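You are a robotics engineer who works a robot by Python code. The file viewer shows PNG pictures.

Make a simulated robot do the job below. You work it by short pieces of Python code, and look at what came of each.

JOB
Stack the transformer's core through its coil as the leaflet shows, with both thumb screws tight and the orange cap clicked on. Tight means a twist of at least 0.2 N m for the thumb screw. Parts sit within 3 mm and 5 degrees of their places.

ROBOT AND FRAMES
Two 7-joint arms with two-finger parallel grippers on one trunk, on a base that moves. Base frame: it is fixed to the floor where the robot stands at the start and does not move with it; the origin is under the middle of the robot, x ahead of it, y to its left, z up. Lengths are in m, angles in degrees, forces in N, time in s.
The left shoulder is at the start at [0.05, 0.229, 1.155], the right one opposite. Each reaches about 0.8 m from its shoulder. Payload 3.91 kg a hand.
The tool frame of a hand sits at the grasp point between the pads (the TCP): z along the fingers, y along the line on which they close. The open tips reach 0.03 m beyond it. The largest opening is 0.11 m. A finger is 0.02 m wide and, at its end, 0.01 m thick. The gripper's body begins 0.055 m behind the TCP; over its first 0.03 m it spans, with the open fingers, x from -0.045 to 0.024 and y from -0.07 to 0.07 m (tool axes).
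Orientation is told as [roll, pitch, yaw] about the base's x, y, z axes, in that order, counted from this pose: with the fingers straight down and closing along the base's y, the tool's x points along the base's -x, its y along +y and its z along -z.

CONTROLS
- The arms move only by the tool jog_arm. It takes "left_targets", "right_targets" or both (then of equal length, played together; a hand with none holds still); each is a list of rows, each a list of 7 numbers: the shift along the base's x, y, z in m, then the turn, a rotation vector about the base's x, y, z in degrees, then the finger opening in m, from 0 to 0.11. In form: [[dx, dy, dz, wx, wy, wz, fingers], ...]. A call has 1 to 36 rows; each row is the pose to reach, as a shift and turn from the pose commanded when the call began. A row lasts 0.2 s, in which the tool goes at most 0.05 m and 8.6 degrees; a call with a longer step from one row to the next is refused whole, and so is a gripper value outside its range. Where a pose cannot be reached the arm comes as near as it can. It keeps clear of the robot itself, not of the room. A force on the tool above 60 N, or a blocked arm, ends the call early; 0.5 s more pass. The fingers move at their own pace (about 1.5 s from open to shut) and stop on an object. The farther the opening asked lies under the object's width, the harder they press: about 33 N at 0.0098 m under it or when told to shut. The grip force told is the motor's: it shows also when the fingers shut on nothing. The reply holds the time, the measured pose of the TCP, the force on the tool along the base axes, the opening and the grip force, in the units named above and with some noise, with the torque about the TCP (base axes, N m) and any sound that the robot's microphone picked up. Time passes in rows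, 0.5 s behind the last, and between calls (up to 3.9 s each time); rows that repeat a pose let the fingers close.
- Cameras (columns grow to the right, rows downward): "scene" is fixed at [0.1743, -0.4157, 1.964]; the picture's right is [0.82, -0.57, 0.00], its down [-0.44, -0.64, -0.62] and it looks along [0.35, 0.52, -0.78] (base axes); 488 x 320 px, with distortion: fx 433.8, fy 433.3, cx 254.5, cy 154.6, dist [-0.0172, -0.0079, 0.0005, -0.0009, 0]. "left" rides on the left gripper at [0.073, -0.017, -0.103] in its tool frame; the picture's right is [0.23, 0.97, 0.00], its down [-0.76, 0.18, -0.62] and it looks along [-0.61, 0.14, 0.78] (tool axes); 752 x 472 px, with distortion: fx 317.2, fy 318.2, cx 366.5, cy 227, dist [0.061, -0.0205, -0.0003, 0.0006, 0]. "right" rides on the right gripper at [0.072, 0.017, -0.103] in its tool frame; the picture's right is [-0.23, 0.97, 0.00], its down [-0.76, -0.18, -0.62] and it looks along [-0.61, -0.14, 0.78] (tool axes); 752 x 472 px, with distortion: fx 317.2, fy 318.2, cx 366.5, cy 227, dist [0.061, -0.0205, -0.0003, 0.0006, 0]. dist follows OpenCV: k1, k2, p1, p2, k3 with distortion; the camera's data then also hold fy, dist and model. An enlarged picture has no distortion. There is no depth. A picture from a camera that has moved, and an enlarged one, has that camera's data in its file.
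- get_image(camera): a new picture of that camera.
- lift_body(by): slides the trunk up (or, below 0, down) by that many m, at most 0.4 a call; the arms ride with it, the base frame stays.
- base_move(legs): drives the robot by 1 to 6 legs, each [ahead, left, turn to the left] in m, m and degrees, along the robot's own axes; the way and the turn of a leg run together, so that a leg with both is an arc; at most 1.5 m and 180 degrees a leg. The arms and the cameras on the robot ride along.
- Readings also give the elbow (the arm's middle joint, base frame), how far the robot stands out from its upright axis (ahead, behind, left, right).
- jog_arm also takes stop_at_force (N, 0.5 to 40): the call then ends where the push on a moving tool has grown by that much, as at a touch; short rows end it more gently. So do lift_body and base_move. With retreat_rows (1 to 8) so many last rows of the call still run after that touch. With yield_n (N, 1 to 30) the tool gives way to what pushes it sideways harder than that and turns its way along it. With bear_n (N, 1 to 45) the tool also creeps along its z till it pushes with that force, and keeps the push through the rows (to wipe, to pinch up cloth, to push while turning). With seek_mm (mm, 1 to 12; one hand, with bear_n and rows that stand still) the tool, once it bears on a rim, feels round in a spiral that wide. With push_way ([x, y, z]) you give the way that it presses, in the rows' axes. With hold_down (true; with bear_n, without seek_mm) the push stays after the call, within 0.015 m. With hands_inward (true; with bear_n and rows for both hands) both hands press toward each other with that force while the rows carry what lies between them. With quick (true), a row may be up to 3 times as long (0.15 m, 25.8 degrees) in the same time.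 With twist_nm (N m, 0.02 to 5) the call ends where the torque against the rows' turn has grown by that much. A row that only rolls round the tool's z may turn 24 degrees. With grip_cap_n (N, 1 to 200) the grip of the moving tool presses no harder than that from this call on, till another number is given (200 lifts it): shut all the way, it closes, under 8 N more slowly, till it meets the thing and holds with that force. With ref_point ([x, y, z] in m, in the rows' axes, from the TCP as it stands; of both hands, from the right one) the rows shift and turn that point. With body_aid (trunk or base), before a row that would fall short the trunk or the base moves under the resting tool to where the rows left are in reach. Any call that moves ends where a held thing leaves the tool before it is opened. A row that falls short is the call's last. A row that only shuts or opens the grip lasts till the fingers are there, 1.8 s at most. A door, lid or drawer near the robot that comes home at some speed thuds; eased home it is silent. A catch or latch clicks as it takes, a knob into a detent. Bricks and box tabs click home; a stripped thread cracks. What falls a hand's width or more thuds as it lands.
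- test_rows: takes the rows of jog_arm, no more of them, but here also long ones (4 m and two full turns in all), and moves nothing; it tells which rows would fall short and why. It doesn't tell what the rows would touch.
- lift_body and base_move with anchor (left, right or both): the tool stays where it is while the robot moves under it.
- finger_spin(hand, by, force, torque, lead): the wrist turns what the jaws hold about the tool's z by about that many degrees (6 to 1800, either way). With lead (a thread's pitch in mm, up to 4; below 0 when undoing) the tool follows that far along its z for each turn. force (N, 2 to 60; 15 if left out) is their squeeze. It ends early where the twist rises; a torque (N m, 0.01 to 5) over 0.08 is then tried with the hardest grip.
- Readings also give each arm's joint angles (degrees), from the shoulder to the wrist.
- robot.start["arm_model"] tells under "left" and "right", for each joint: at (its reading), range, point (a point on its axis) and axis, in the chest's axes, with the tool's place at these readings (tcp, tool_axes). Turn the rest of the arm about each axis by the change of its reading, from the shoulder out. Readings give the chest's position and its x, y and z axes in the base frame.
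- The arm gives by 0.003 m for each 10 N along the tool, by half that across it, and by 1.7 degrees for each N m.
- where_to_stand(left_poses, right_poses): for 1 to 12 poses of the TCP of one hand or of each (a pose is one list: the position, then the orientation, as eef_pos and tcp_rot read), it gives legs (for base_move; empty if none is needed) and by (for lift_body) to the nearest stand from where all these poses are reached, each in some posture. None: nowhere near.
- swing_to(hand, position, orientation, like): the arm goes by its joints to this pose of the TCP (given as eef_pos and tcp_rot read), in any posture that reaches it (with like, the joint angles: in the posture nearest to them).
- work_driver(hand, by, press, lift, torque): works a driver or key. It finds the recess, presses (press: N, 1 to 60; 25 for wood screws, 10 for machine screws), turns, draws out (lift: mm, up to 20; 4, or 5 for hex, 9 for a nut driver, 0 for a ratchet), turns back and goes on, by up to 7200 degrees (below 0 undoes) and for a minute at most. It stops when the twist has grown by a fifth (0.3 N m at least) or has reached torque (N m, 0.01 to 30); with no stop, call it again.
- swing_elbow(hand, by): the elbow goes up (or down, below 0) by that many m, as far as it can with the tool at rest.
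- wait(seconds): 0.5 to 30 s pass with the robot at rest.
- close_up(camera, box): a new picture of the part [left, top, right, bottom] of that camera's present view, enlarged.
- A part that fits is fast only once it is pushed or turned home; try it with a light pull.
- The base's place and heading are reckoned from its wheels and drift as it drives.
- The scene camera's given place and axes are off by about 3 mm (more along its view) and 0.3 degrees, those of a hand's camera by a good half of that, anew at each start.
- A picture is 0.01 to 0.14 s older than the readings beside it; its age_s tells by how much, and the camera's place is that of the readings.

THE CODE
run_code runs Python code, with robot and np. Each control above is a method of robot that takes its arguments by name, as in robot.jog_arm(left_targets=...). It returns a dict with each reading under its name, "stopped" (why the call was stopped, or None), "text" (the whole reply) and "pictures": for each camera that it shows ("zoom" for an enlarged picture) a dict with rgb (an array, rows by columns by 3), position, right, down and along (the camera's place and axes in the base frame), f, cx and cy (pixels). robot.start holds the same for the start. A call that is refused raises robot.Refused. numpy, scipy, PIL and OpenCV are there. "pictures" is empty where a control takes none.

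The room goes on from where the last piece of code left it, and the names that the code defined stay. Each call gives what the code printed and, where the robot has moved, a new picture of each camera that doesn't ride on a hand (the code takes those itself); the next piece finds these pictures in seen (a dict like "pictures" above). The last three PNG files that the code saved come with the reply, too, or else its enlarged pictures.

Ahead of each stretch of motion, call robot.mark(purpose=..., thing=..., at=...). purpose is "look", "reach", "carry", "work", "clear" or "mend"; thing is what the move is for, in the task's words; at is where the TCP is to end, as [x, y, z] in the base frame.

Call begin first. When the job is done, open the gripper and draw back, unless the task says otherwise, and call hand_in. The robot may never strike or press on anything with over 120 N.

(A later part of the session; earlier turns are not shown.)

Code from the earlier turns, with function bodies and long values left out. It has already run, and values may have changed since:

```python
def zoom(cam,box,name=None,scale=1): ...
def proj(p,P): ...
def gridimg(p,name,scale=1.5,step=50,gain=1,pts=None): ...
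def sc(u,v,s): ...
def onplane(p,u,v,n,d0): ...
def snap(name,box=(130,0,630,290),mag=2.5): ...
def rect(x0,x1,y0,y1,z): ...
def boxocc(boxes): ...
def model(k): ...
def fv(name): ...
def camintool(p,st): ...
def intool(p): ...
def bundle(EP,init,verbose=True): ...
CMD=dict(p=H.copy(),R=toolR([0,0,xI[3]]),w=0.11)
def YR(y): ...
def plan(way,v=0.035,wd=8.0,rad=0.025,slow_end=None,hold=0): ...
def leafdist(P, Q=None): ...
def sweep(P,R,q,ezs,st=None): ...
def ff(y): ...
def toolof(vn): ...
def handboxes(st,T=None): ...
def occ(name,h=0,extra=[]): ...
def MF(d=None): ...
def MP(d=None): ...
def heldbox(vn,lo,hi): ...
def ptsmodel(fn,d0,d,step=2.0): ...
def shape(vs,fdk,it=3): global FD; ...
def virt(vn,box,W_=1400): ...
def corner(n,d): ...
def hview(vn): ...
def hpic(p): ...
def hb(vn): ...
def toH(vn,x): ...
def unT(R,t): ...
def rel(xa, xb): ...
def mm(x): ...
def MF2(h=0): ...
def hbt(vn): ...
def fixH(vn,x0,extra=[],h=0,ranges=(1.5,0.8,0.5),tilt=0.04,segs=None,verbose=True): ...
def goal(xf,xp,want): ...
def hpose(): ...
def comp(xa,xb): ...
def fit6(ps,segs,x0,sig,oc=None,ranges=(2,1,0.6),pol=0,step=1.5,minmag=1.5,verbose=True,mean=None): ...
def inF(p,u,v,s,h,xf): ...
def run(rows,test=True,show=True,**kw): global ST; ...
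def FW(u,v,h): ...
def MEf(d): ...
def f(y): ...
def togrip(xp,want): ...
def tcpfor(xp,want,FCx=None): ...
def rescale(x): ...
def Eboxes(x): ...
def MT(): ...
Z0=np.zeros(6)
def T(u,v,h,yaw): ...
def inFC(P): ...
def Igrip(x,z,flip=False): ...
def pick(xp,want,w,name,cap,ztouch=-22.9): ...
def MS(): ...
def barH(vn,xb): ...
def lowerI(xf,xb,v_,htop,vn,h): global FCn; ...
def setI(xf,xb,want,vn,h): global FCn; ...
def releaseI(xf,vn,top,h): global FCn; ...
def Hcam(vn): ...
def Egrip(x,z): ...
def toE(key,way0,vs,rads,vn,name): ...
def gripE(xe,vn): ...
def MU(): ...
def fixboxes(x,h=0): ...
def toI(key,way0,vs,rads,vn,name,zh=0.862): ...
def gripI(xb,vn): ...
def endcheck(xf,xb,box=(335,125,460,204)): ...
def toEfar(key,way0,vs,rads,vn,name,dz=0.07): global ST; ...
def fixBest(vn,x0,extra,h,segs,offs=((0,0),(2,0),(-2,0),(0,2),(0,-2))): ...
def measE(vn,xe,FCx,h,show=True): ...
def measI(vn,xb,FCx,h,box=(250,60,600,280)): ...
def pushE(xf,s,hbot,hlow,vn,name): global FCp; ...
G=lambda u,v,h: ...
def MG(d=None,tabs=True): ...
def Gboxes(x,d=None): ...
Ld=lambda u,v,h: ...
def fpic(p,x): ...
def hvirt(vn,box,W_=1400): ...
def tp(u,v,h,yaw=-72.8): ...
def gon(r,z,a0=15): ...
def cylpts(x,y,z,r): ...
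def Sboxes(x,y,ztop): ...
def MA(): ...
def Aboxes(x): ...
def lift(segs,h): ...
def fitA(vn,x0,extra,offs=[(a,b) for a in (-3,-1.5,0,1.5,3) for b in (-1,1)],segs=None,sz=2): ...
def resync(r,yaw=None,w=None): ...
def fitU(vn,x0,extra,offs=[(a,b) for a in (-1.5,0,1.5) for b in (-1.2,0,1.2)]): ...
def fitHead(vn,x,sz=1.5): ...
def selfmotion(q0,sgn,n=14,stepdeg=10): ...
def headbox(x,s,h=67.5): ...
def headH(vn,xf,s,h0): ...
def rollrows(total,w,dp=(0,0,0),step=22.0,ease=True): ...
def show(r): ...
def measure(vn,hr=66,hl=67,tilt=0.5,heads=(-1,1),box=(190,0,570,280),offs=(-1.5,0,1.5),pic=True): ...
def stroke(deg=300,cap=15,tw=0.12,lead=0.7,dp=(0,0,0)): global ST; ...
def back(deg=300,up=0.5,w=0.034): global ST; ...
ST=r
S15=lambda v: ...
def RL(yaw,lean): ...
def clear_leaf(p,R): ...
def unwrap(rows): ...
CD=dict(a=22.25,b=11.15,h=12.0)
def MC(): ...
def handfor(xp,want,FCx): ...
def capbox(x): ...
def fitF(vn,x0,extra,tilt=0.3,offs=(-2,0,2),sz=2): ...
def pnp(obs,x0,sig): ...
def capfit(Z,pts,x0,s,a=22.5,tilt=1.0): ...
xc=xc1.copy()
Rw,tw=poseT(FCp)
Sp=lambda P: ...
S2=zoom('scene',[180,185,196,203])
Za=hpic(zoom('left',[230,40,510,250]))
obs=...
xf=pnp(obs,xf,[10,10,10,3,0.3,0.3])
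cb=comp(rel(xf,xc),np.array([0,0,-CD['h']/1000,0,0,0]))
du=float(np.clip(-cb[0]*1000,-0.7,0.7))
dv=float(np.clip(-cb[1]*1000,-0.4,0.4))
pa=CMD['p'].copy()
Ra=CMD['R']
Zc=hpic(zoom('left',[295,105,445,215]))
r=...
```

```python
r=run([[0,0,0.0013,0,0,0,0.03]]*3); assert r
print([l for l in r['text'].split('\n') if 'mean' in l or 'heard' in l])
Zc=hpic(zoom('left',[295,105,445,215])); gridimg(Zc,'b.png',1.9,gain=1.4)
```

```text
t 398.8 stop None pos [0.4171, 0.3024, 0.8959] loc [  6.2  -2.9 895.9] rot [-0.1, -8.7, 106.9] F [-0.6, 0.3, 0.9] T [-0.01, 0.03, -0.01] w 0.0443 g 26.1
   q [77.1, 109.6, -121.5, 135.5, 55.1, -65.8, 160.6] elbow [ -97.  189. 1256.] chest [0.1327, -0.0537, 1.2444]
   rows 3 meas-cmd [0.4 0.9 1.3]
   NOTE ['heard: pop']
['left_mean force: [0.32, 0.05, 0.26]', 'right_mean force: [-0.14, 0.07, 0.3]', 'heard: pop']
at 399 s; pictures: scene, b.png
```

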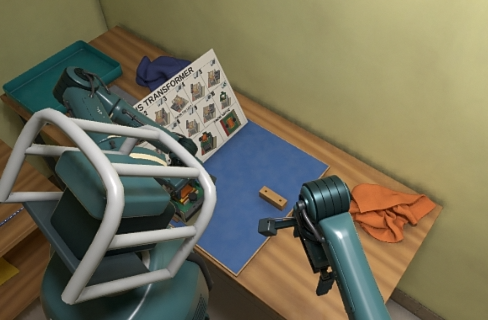

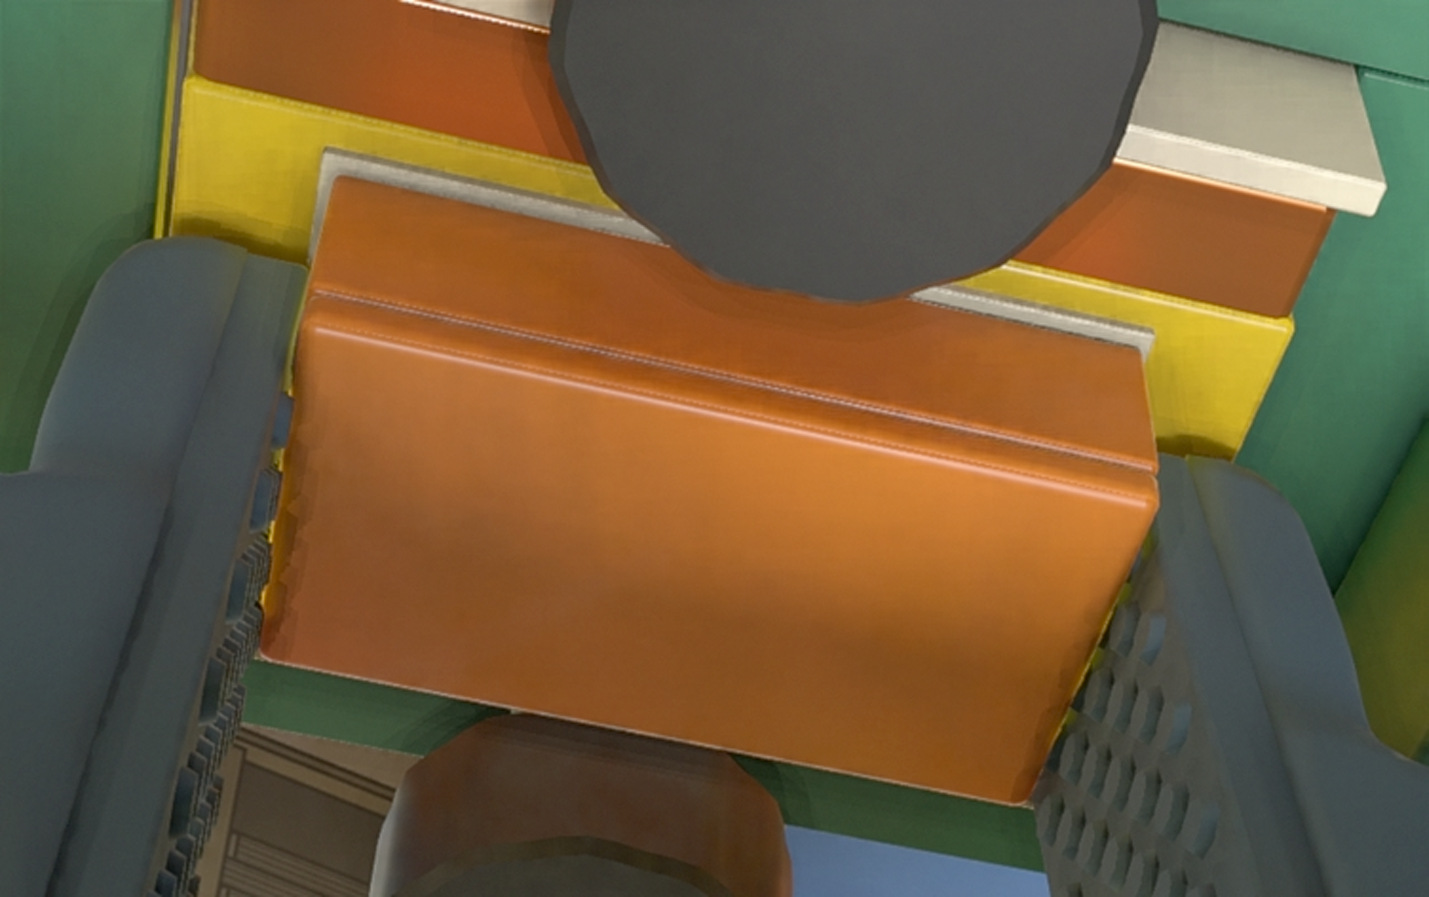

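```python
robot.mark(purpose='mend',thing='lift the orange cap clear and press it home again',at=list(ST['left_eef_pos']))
du=Ld(0.15,0,0)
rows=[[0,0,0.002,0,0,0,0.03],[0,0,0.005,0,0,0,0.03],[0,0,0.0075,0,0,0,0.03],[du[0],du[1],0.0065,0,0,0,0.03],[du[0],du[1],0.005,0,0,0,0.03],[du[0],du[1],0.0035,0,0,0,0.03],[du[0],du[1],0.002,0,0,0,0.03]]
r=run(rows,stop_at_force=6); assert r
Zc=hpic(zoom('left',[295,105,445,215])); gridimg(Zc,'a.png',1.9,gain=1.4)
if not r['stopped'] and r['left_contact_force'][2]<3:
    r=run([[0,0,-0.00125*(i+1),0,0,0,0.03] for i in range(6)],stop_at_force=35); assert r
    Zc=hpic(zoom('left',[295,105,445,215])); gridimg(Zc,'b.png',1.9,gain=1.4)
```

```text
t 399.8 stop stopped in row 2 (left hand): the force on the tool changed by as much as was asked; the commanded pose now lies on the row's line, as far along as the tool got pos [0.4177, 0.3009, 0.8982] loc [  6.4  -4.6 898.2] rot [-0.1, -8.7, 106.9] F [0.1, -0.7, -0.1] T [0.01, 0.0, 0.0] w 0.0443 g 25.9
   q [77.0, 109.8, -121.3, 135.6, 55.2, -65.9, 160.5] elbow [ -96.  193. 1254.] chest [0.1327, -0.0537, 1.2444]
   rows 7 meas-cmd [ 1.  -0.6  0.1]
at 400 s; pictures: scene, a.png
```

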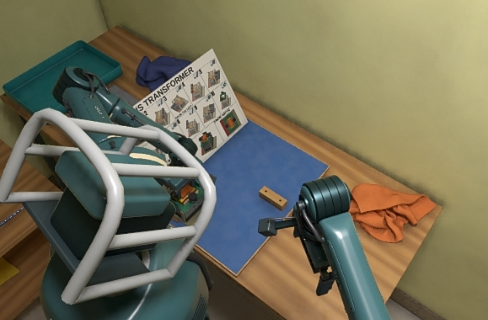

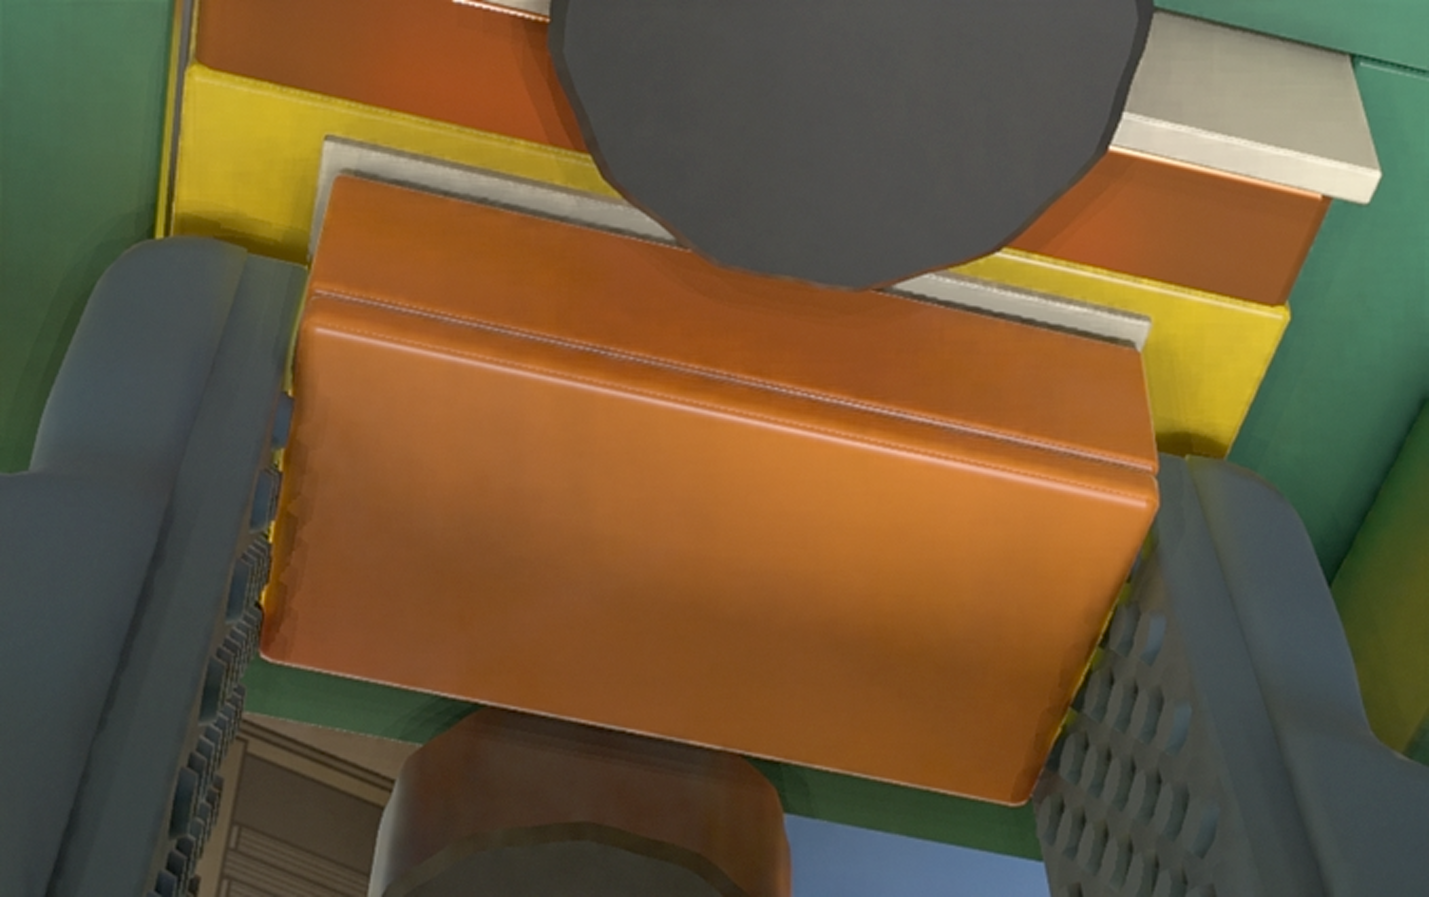

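```python
rows=[[0,0,0.002,0,0,0,0.03],[0,0,0.004,0,0,0,0.03],[0,0,0.006,0,0,0,0.03],[du[0],du[1],0.005,0,0,0,0.03],[du[0],du[1],0.0035,0,0,0,0.03],[du[0],du[1],0.002,0,0,0,0.03],[du[0],du[1],0.001,0,0,0,0.03]]
r=run(rows,stop_at_force=20); assert r
Zc=hpic(zoom('left',[295,105,445,215])); gridimg(Zc,'a.png',1.9,gain=1.4)
```

```text
t 401.6 stop None pos [0.4163, 0.3012, 0.8982] loc [  5.1  -3.8 898.2] rot [-0.2, -8.8, 106.9] F [1.6, 0.1, -0.4] T [0.01, -0.03, 0.0] w 0.0443 g 25.9
   q [76.8, 109.8, -121.1, 135.8, 55.1, -66.0, 160.7] elbow [ -96.  193. 1254.] chest [0.1328, -0.0536, 1.2444]
   rows 7 meas-cmd [-0.6 -0.3 -0.9]
at 402 s; pictures: scene, a.png
```

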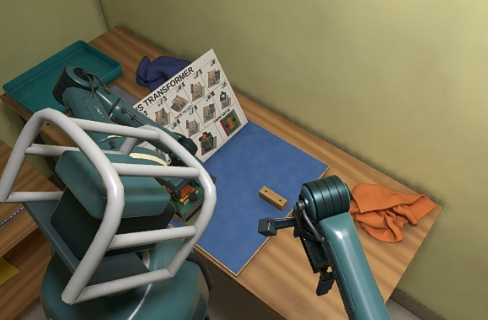

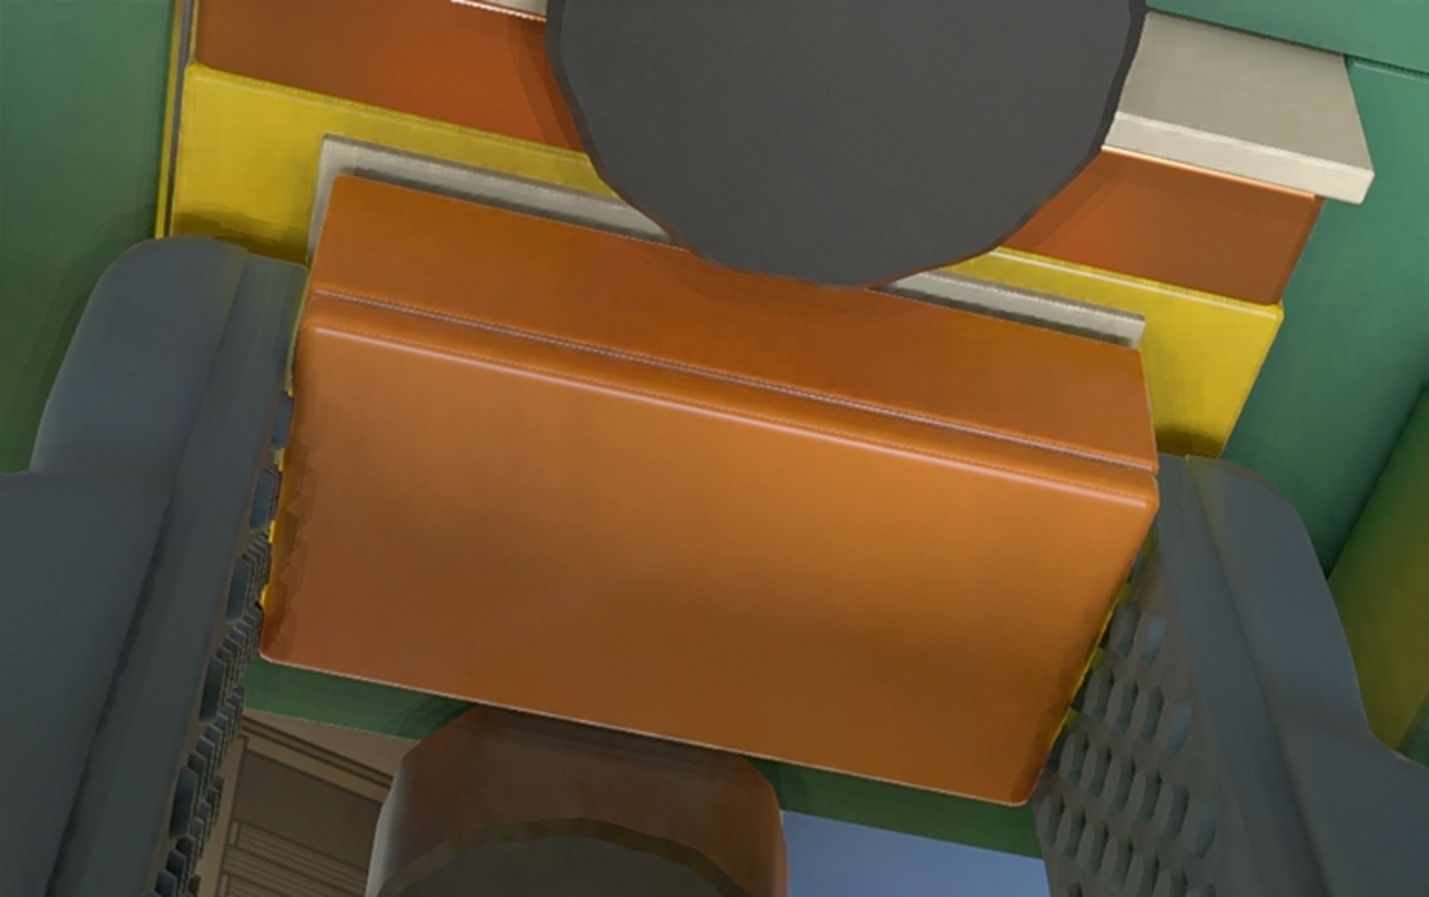

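```python
robot.mark(purpose='work',thing='press the orange cap until it clicks',at=list(np.array(ST['left_eef_pos'])-[0,0,0.0023]))
du=Ld(0.4,0,0)
r=run([[du[0],du[1],-0.00125*(i+1),0,0,0,0.03] for i in range(6)],stop_at_force=40); assert r
Zc=hpic(zoom('left',[295,105,445,215])); gridimg(Zc,'a.png',1.9,gain=1.4)
if 'snap' in r['text'] and 'pop' not in r['text'] and not r['stopped']:
    up=max(0,(r['left_contact_force'][2]-9)/3.9)/1000; print('up',up)
    r=run([[0,0,up/2,0,0,0,0.03],[0,0,up,0,0,0,0.03]]); assert r
    r=run([[0,0,0,0,0,0,0.03]]*4,grip_cap_n=3); assert r
    print([l for l in r['text'].split('\n') if 'mean' in l or 'heard' in l])
    Zc=hpic(zoom('left',[295,105,445,215])); gridimg(Zc,'b.png',1.9,gain=1.4)
```

```text
t 403.1 stop None pos [0.4173, 0.302, 0.8971] loc [  6.3  -3.4 897.1] rot [-0.2, -8.9, 106.9] F [-1.3, 4.4, 17.7] T [-0.04, -0.04, -0.01] w 0.0443 g 26.0
   q [76.6, 109.4, -121.3, 135.3, 54.8, -65.5, 160.9] elbow [ -96.  193. 1255.] chest [0.1319, -0.0551, 1.2462]
   rows 6 meas-cmd [0.1 0.3 5.5]
   NOTE ['heard: snap']
up 0.002230769230769231
t 403.6 stop None pos [0.4173, 0.302, 0.8971] loc [  6.3  -3.4 897.1] rot [-0.2, -8.9, 106.9] F [-1.2, 3.0, 12.2] T [0.01, -0.09, -0.04] w 0.0443 g 26.3
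   q [76.6, 109.4, -121.2, 135.4, 54.9, -65.6, 160.8] elbow [ -96.  193. 1255.] chest [0.1322, -0.055, 1.2459]
   rows 2 meas-cmd [0.1 0.3 3.2]
t 404.5 stop None pos [0.4186, 0.3033, 0.8958] loc [  7.9  -2.5 895.8] rot [0.0, -8.7, 107.1] F [-0.1, 0.0, 4.9] T [0.05, -0.01, 0.02] w 0.0449 g 4.7
   q [76.6, 109.2, -121.4, 135.1, 55.3, -65.2, 161.0] elbow [ -94.  191. 1255.] chest [0.1319, -0.0547, 1.2452]
   rows 4 meas-cmd [1.4 1.6 1.9]
['left_mean force: [-0.31, 1.39, 8.11]', 'right_mean force: [-0.02, -0.01, -0.02]']
at 405 s; pictures: scene, a.png, b.png
```

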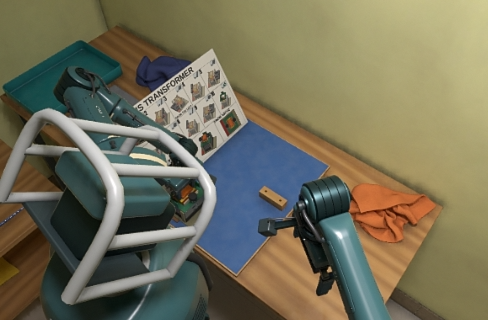

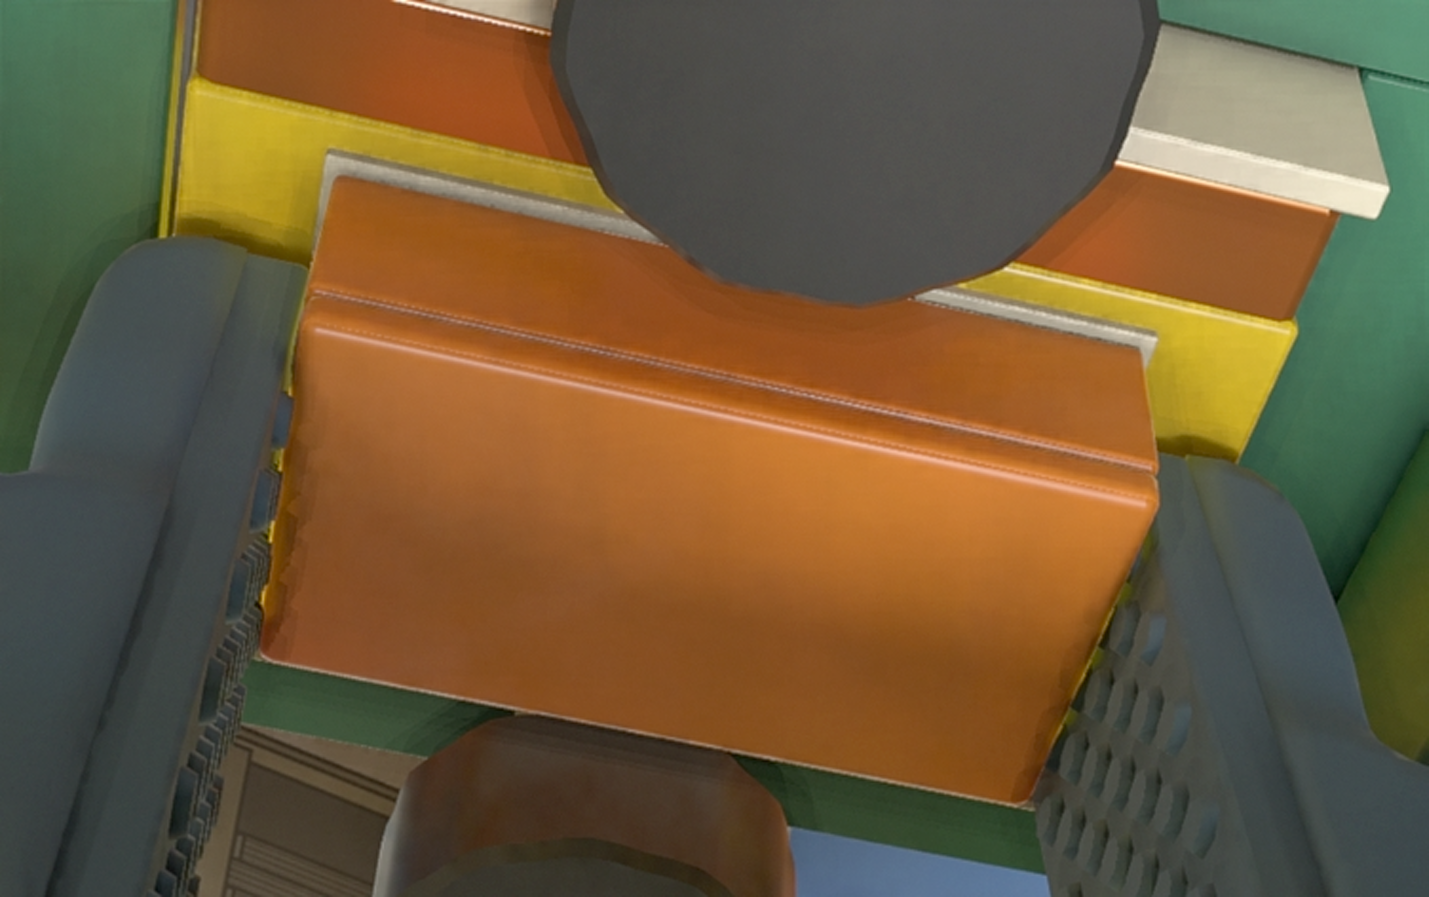

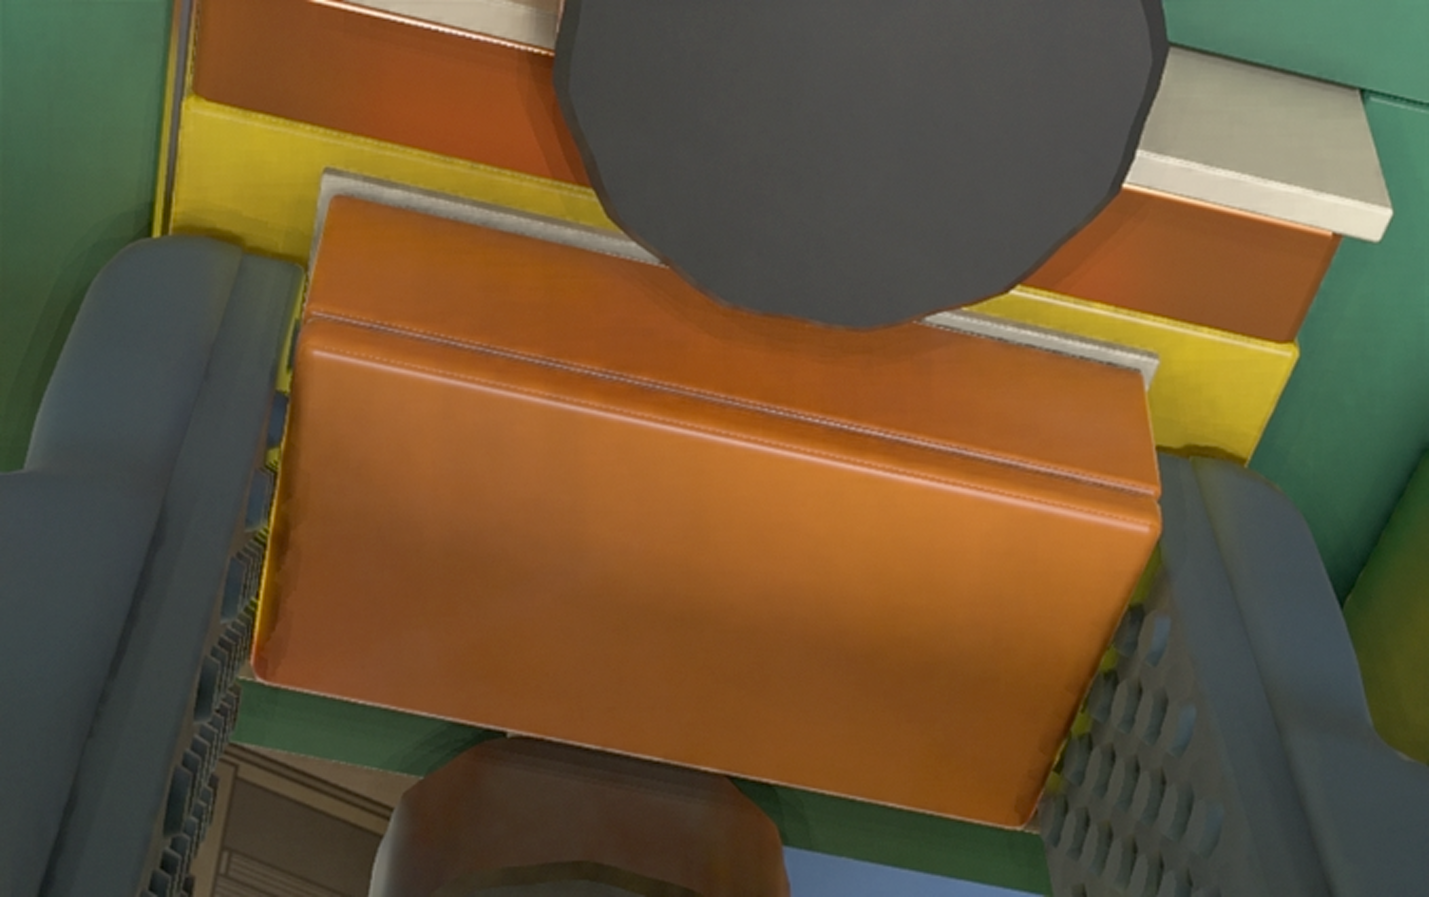

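```python
robot.mark(purpose='work',thing='try the orange cap with a light pull',at=list(ST['left_eef_pos']))
for k,dz in enumerate([0.0015,0.0006,0.0005,0.0005]):
    r=run([[0,0,dz,0,0,0,0.03]]*3,show=False); assert r
    print(k,'F',r['left_contact_force'],'mean',r['left_mean force'],'T',r['left_torque'],'z',r['left_eef_pos'][2],'g',r['left_gripper_force'],[l for l in r['text'].split('\n') if 'heard' in l])
    if 'heard' in r['text'] or r['left_mean force'][2]<-1.5: break
Zc=hpic(zoom('left',[295,105,445,215])); gridimg(Zc,'b.png',1.9,gain=1.4)
```

```text
0 F [0.8, -0.6, -1.2] mean [0.35, -0.17, -0.08] T [0.03, 0.0, -0.01] z 0.8958 g 4.9 []
1 F [0.7, -0.9, -0.5] mean [0.3, -0.26, -0.21] T [0.01, -0.02, -0.01] z 0.8958 g 5.0 []
2 F [-1.1, 1.1, -0.2] mean [0.09, -0.2, -0.23] T [0.0, 0.01, -0.01] z 0.8965 g 4.0 ['heard: pop']
at 407 s; pictures: scene, b.png
```

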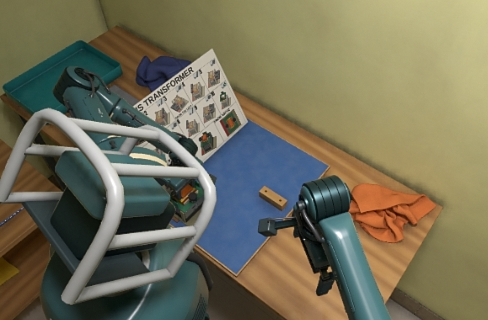

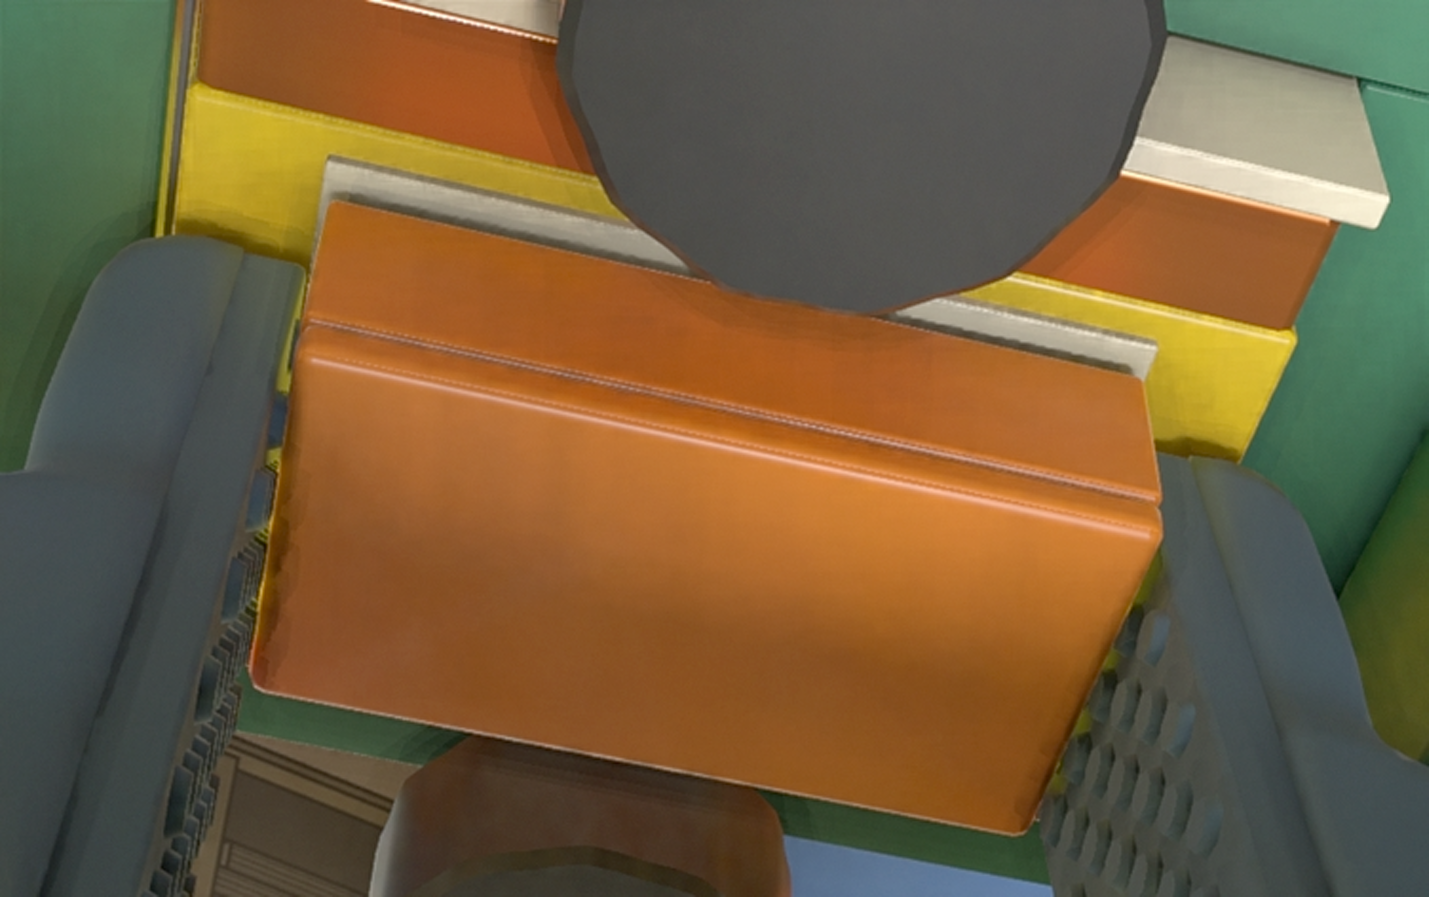

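```python
def state(wl,wr,fl,cl,cr,name):
    obs=[(Zc,1.9,(23.1,-12,48.5),wl),(Zc,1.9,(-23.1,-12,48.5),wr),(Zc,1.9,(-31.6,-23.5,48.3),fl)]
    x=pnp(obs,xf,[10,10,10,3,0.15,0.15]); P=fpic(Zc,x)
    out=[]
    for c in (cl,cr):
        q=onplane(P,*sc(*c,1.9),np.array([0,1.,0]),-0.01137)*1000; out.append(np.round(q,2))
    print(name,'tcp',mm(rel(x,Z0))[:3],'cap bottom corners if centred',out)
state((328,151),(1157,333),(1389,188),(336,173),(1143,351),'snapped')
state((325,133),(1151,314),(1381,168),(336,173),(1143,351),'first touch')
state((324,148),(1153,330),(1386,186),(336,174),(1143,351),'after pop 2')
state((328,156),(1158,341),(1390,200),(330,200),(1145,380),'now')
Sp=lambda P:(proj(S2,tw+Rw@np.array(P)/1000)[0]+.5)*2-.5
for hgt in (48.5,49.5,50.5):
    print(hgt,np.round(Sp((-22.4,-11.3,hgt))-Sp((-23.1,-12,48.5)),1),np.round(Sp((22.4,-11.3,hgt))-Sp((23.1,-12,48.5)),1))
print('seen after snap',np.array([332,489])-[333,501],np.array([641,195])-[652,201])
S3=zoom('scene',[180,185,196,203]); gridimg(S3,'a.png',2,gain=1.2)
Zd=hpic(zoom('left',[315,110,375,165])); gridimg(Zd,'b.png',1.5,gain=1.4)
```

```text
pnp res mm 0.18
snapped tcp [ 0.4  -2.29 83.59] cap bottom corners if centred [array([ 22.49, -11.37,  49.47]), array([-22.4 , -11.37,  49.29])]
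  pnp res mm 0.16
first touch tcp [ 0.07 -2.02 84.9 ] cap bottom corners if centred [array([ 22.13, -11.37,  51.14]), array([-22.59, -11.37,  51.1 ])]
  pnp res mm 0.21
after pop 2 tcp [ 0.16 -2.19 83.62] cap bottom corners if centred [array([ 22.24, -11.37,  49.78]), array([-22.59, -11.37,  49.45])]
  pnp res mm 0.25
now tcp [ 0.39 -2.43 83.12] cap bottom corners if centred [array([ 22.55, -11.37,  51.68]), array([-22.32, -11.37,  51.21])]
48.5 [-0.2 -8.4] [-9.9  1. ]
49.5 [ -1.5 -14. ] [-11.   -4.6]
50.5 [ -2.7 -19.5] [-12.1 -10.2]
seen after snap [ -1 -12] [-11  -6]
at 407 s; pictures: a.png, b.png
```

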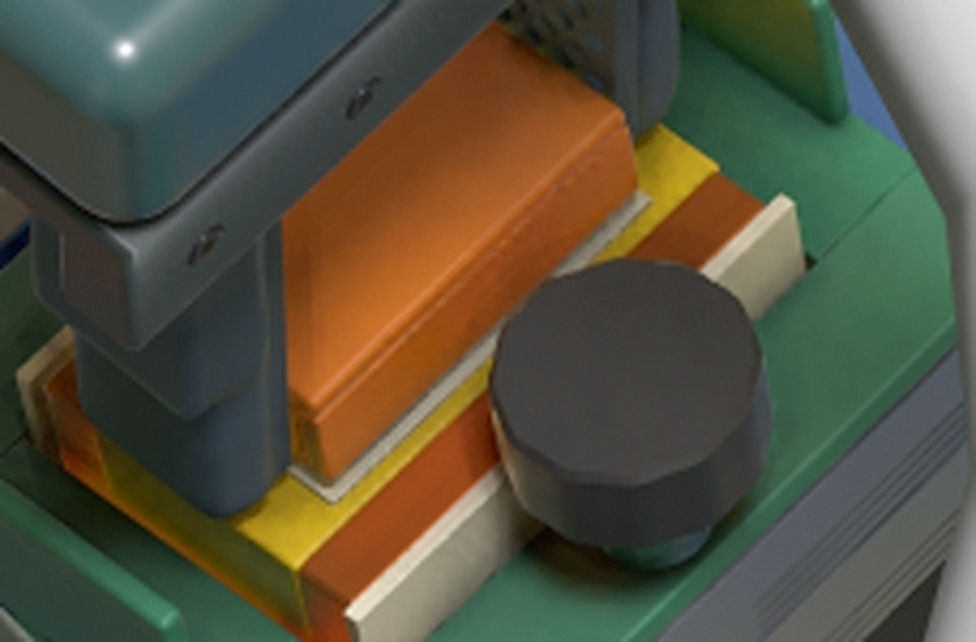

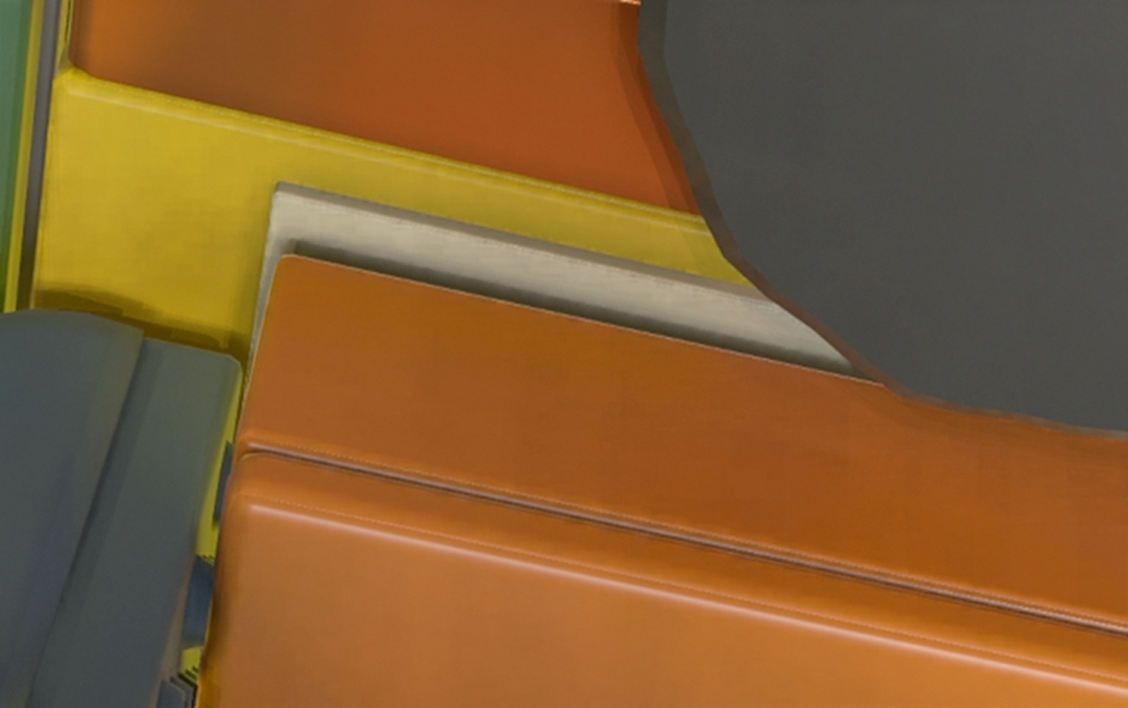

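```python
robot.mark(purpose='mend',thing='lift the orange cap clear and set it on the block again',at=list(ST['left_eef_pos']))
rows=[[0,0,0,0,0,0,0.03]]*3+[[0,0,0.002,0,0,0,0.03],[0,0,0.004,0,0,0,0.03],[0,0,0.006,0,0,0,0.03],[0,0,0.0045,0,0,0,0.03],[0,0,0.003,0,0,0,0.03],[0,0,0.0015,0,0,0,0.03],[0,0,0.0002,0,0,0,0.03]]
r=run(rows,grip_cap_n=15,stop_at_force=20); assert r
Zc=hpic(zoom('left',[295,105,445,215])); gridimg(Zc,'a.png',1.9,gain=1.4)
```

```text
t 408.9 stop None pos [0.4179, 0.3022, 0.8965] loc [  7.   -3.4 896.5] rot [0.1, -8.6, 107.1] F [-1.1, -0.1, -0.1] T [0.03, -0.02, 0.01] w 0.0446 g 16.0
   q [76.3, 109.4, -120.8, 135.2, 55.6, -65.3, 160.8] elbow [ -99.  193. 1256.] chest [0.1321, -0.0545, 1.2452]
   rows 10 meas-cmd [ 0.7  0.5 -0.2]
at 409 s; pictures: scene, a.png
```

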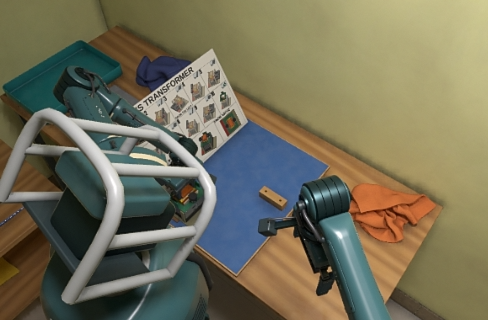

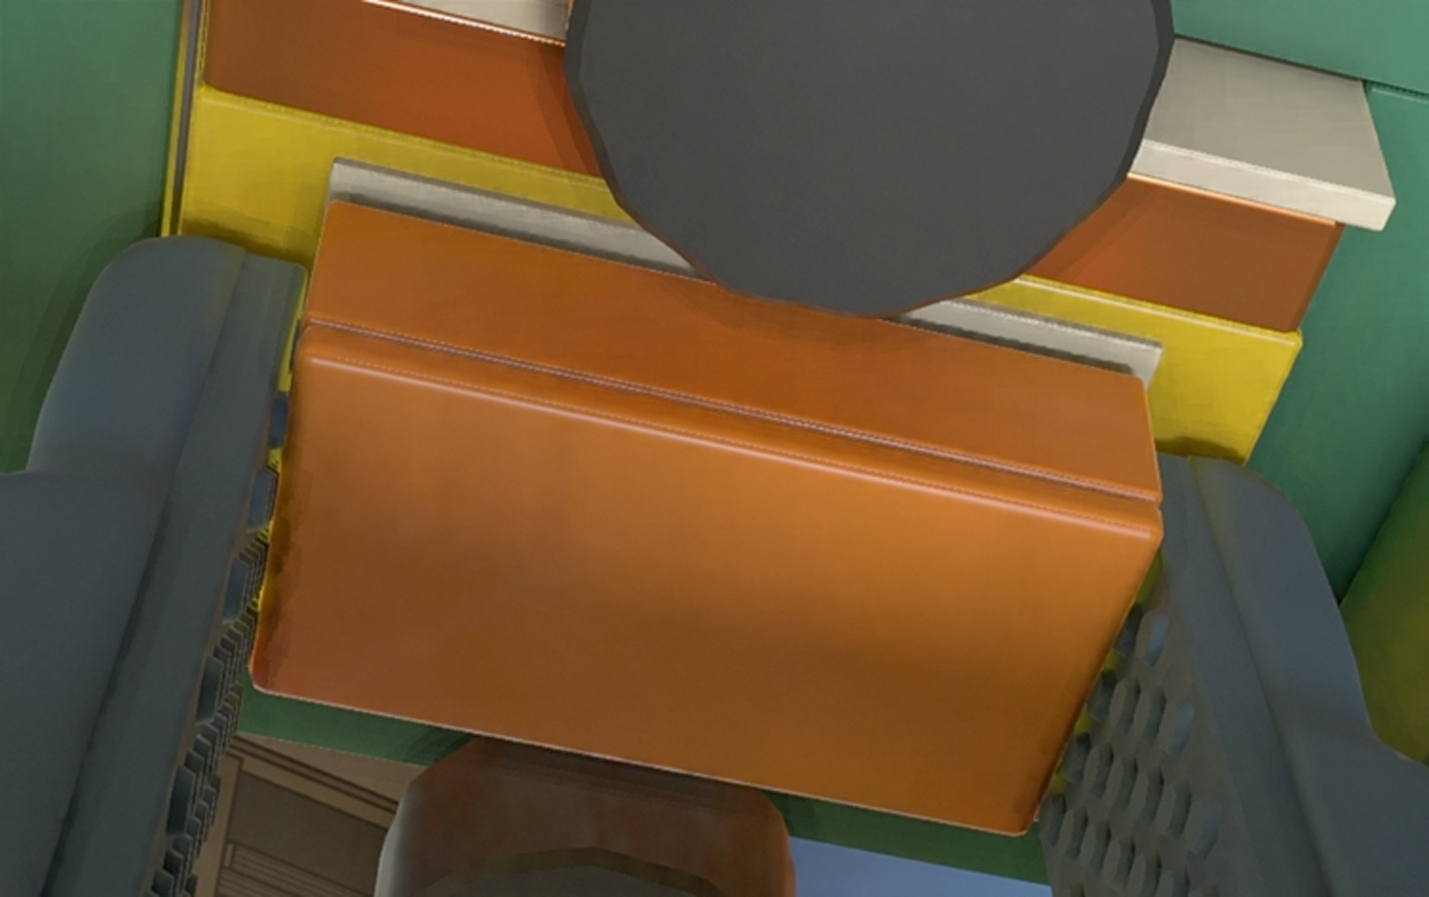

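```python
robot.mark(purpose='reach',thing='top of the orange cap',at=list(np.array(ST['left_eef_pos'])+Ld(-0.5,5.5,15)))
R_=lambda u,v,h,w:[*map(float,Ld(u,v,h)),0,0,0,w]
rows=[R_(0,0,0,0.052),R_(0,0,4,0.052),R_(0,0.5,11,0.052),R_(-0.2,2,17,0.052),R_(-0.4,4,20,0.05),R_(-0.5,5.5,20,0.035),R_(-0.5,5.8,19.5,0.022),R_(-0.5,5.8,19,0.014),R_(-0.5,5.8,18.5,0.014)]
r=run(rows); assert r
Za=hpic(zoom('left',[230,40,510,250])); gridimg(Za,'a.png',1.9,gain=1.4)
Zc=hpic(zoom('left',[295,75,445,185])); gridimg(Zc,'b.png',1.9,gain=1.4)
S3=zoom('scene',[177,180,199,205]); gridimg(S3,'c.png',2,gain=1.2)
```

```text
t 413.2 stop None pos [0.4158, 0.3063, 0.9154] loc [  6.2   1.2 915.4] rot [-0.1, -9.1, 107.2] F [-1.1, 0.5, -0.3] T [0.0, -0.03, 0.0] w 0.0136 g 0.0
   q [75.8, 112.9, -117.0, 137.3, 57.9, -68.0, 157.9] elbow [-114.  196. 1261.] chest [0.1321, -0.0545, 1.2452]
   rows 9 meas-cmd [ 0.7 -0.7  0.2]
at 413 s; pictures: scene, a.png, b.png, c.png
```

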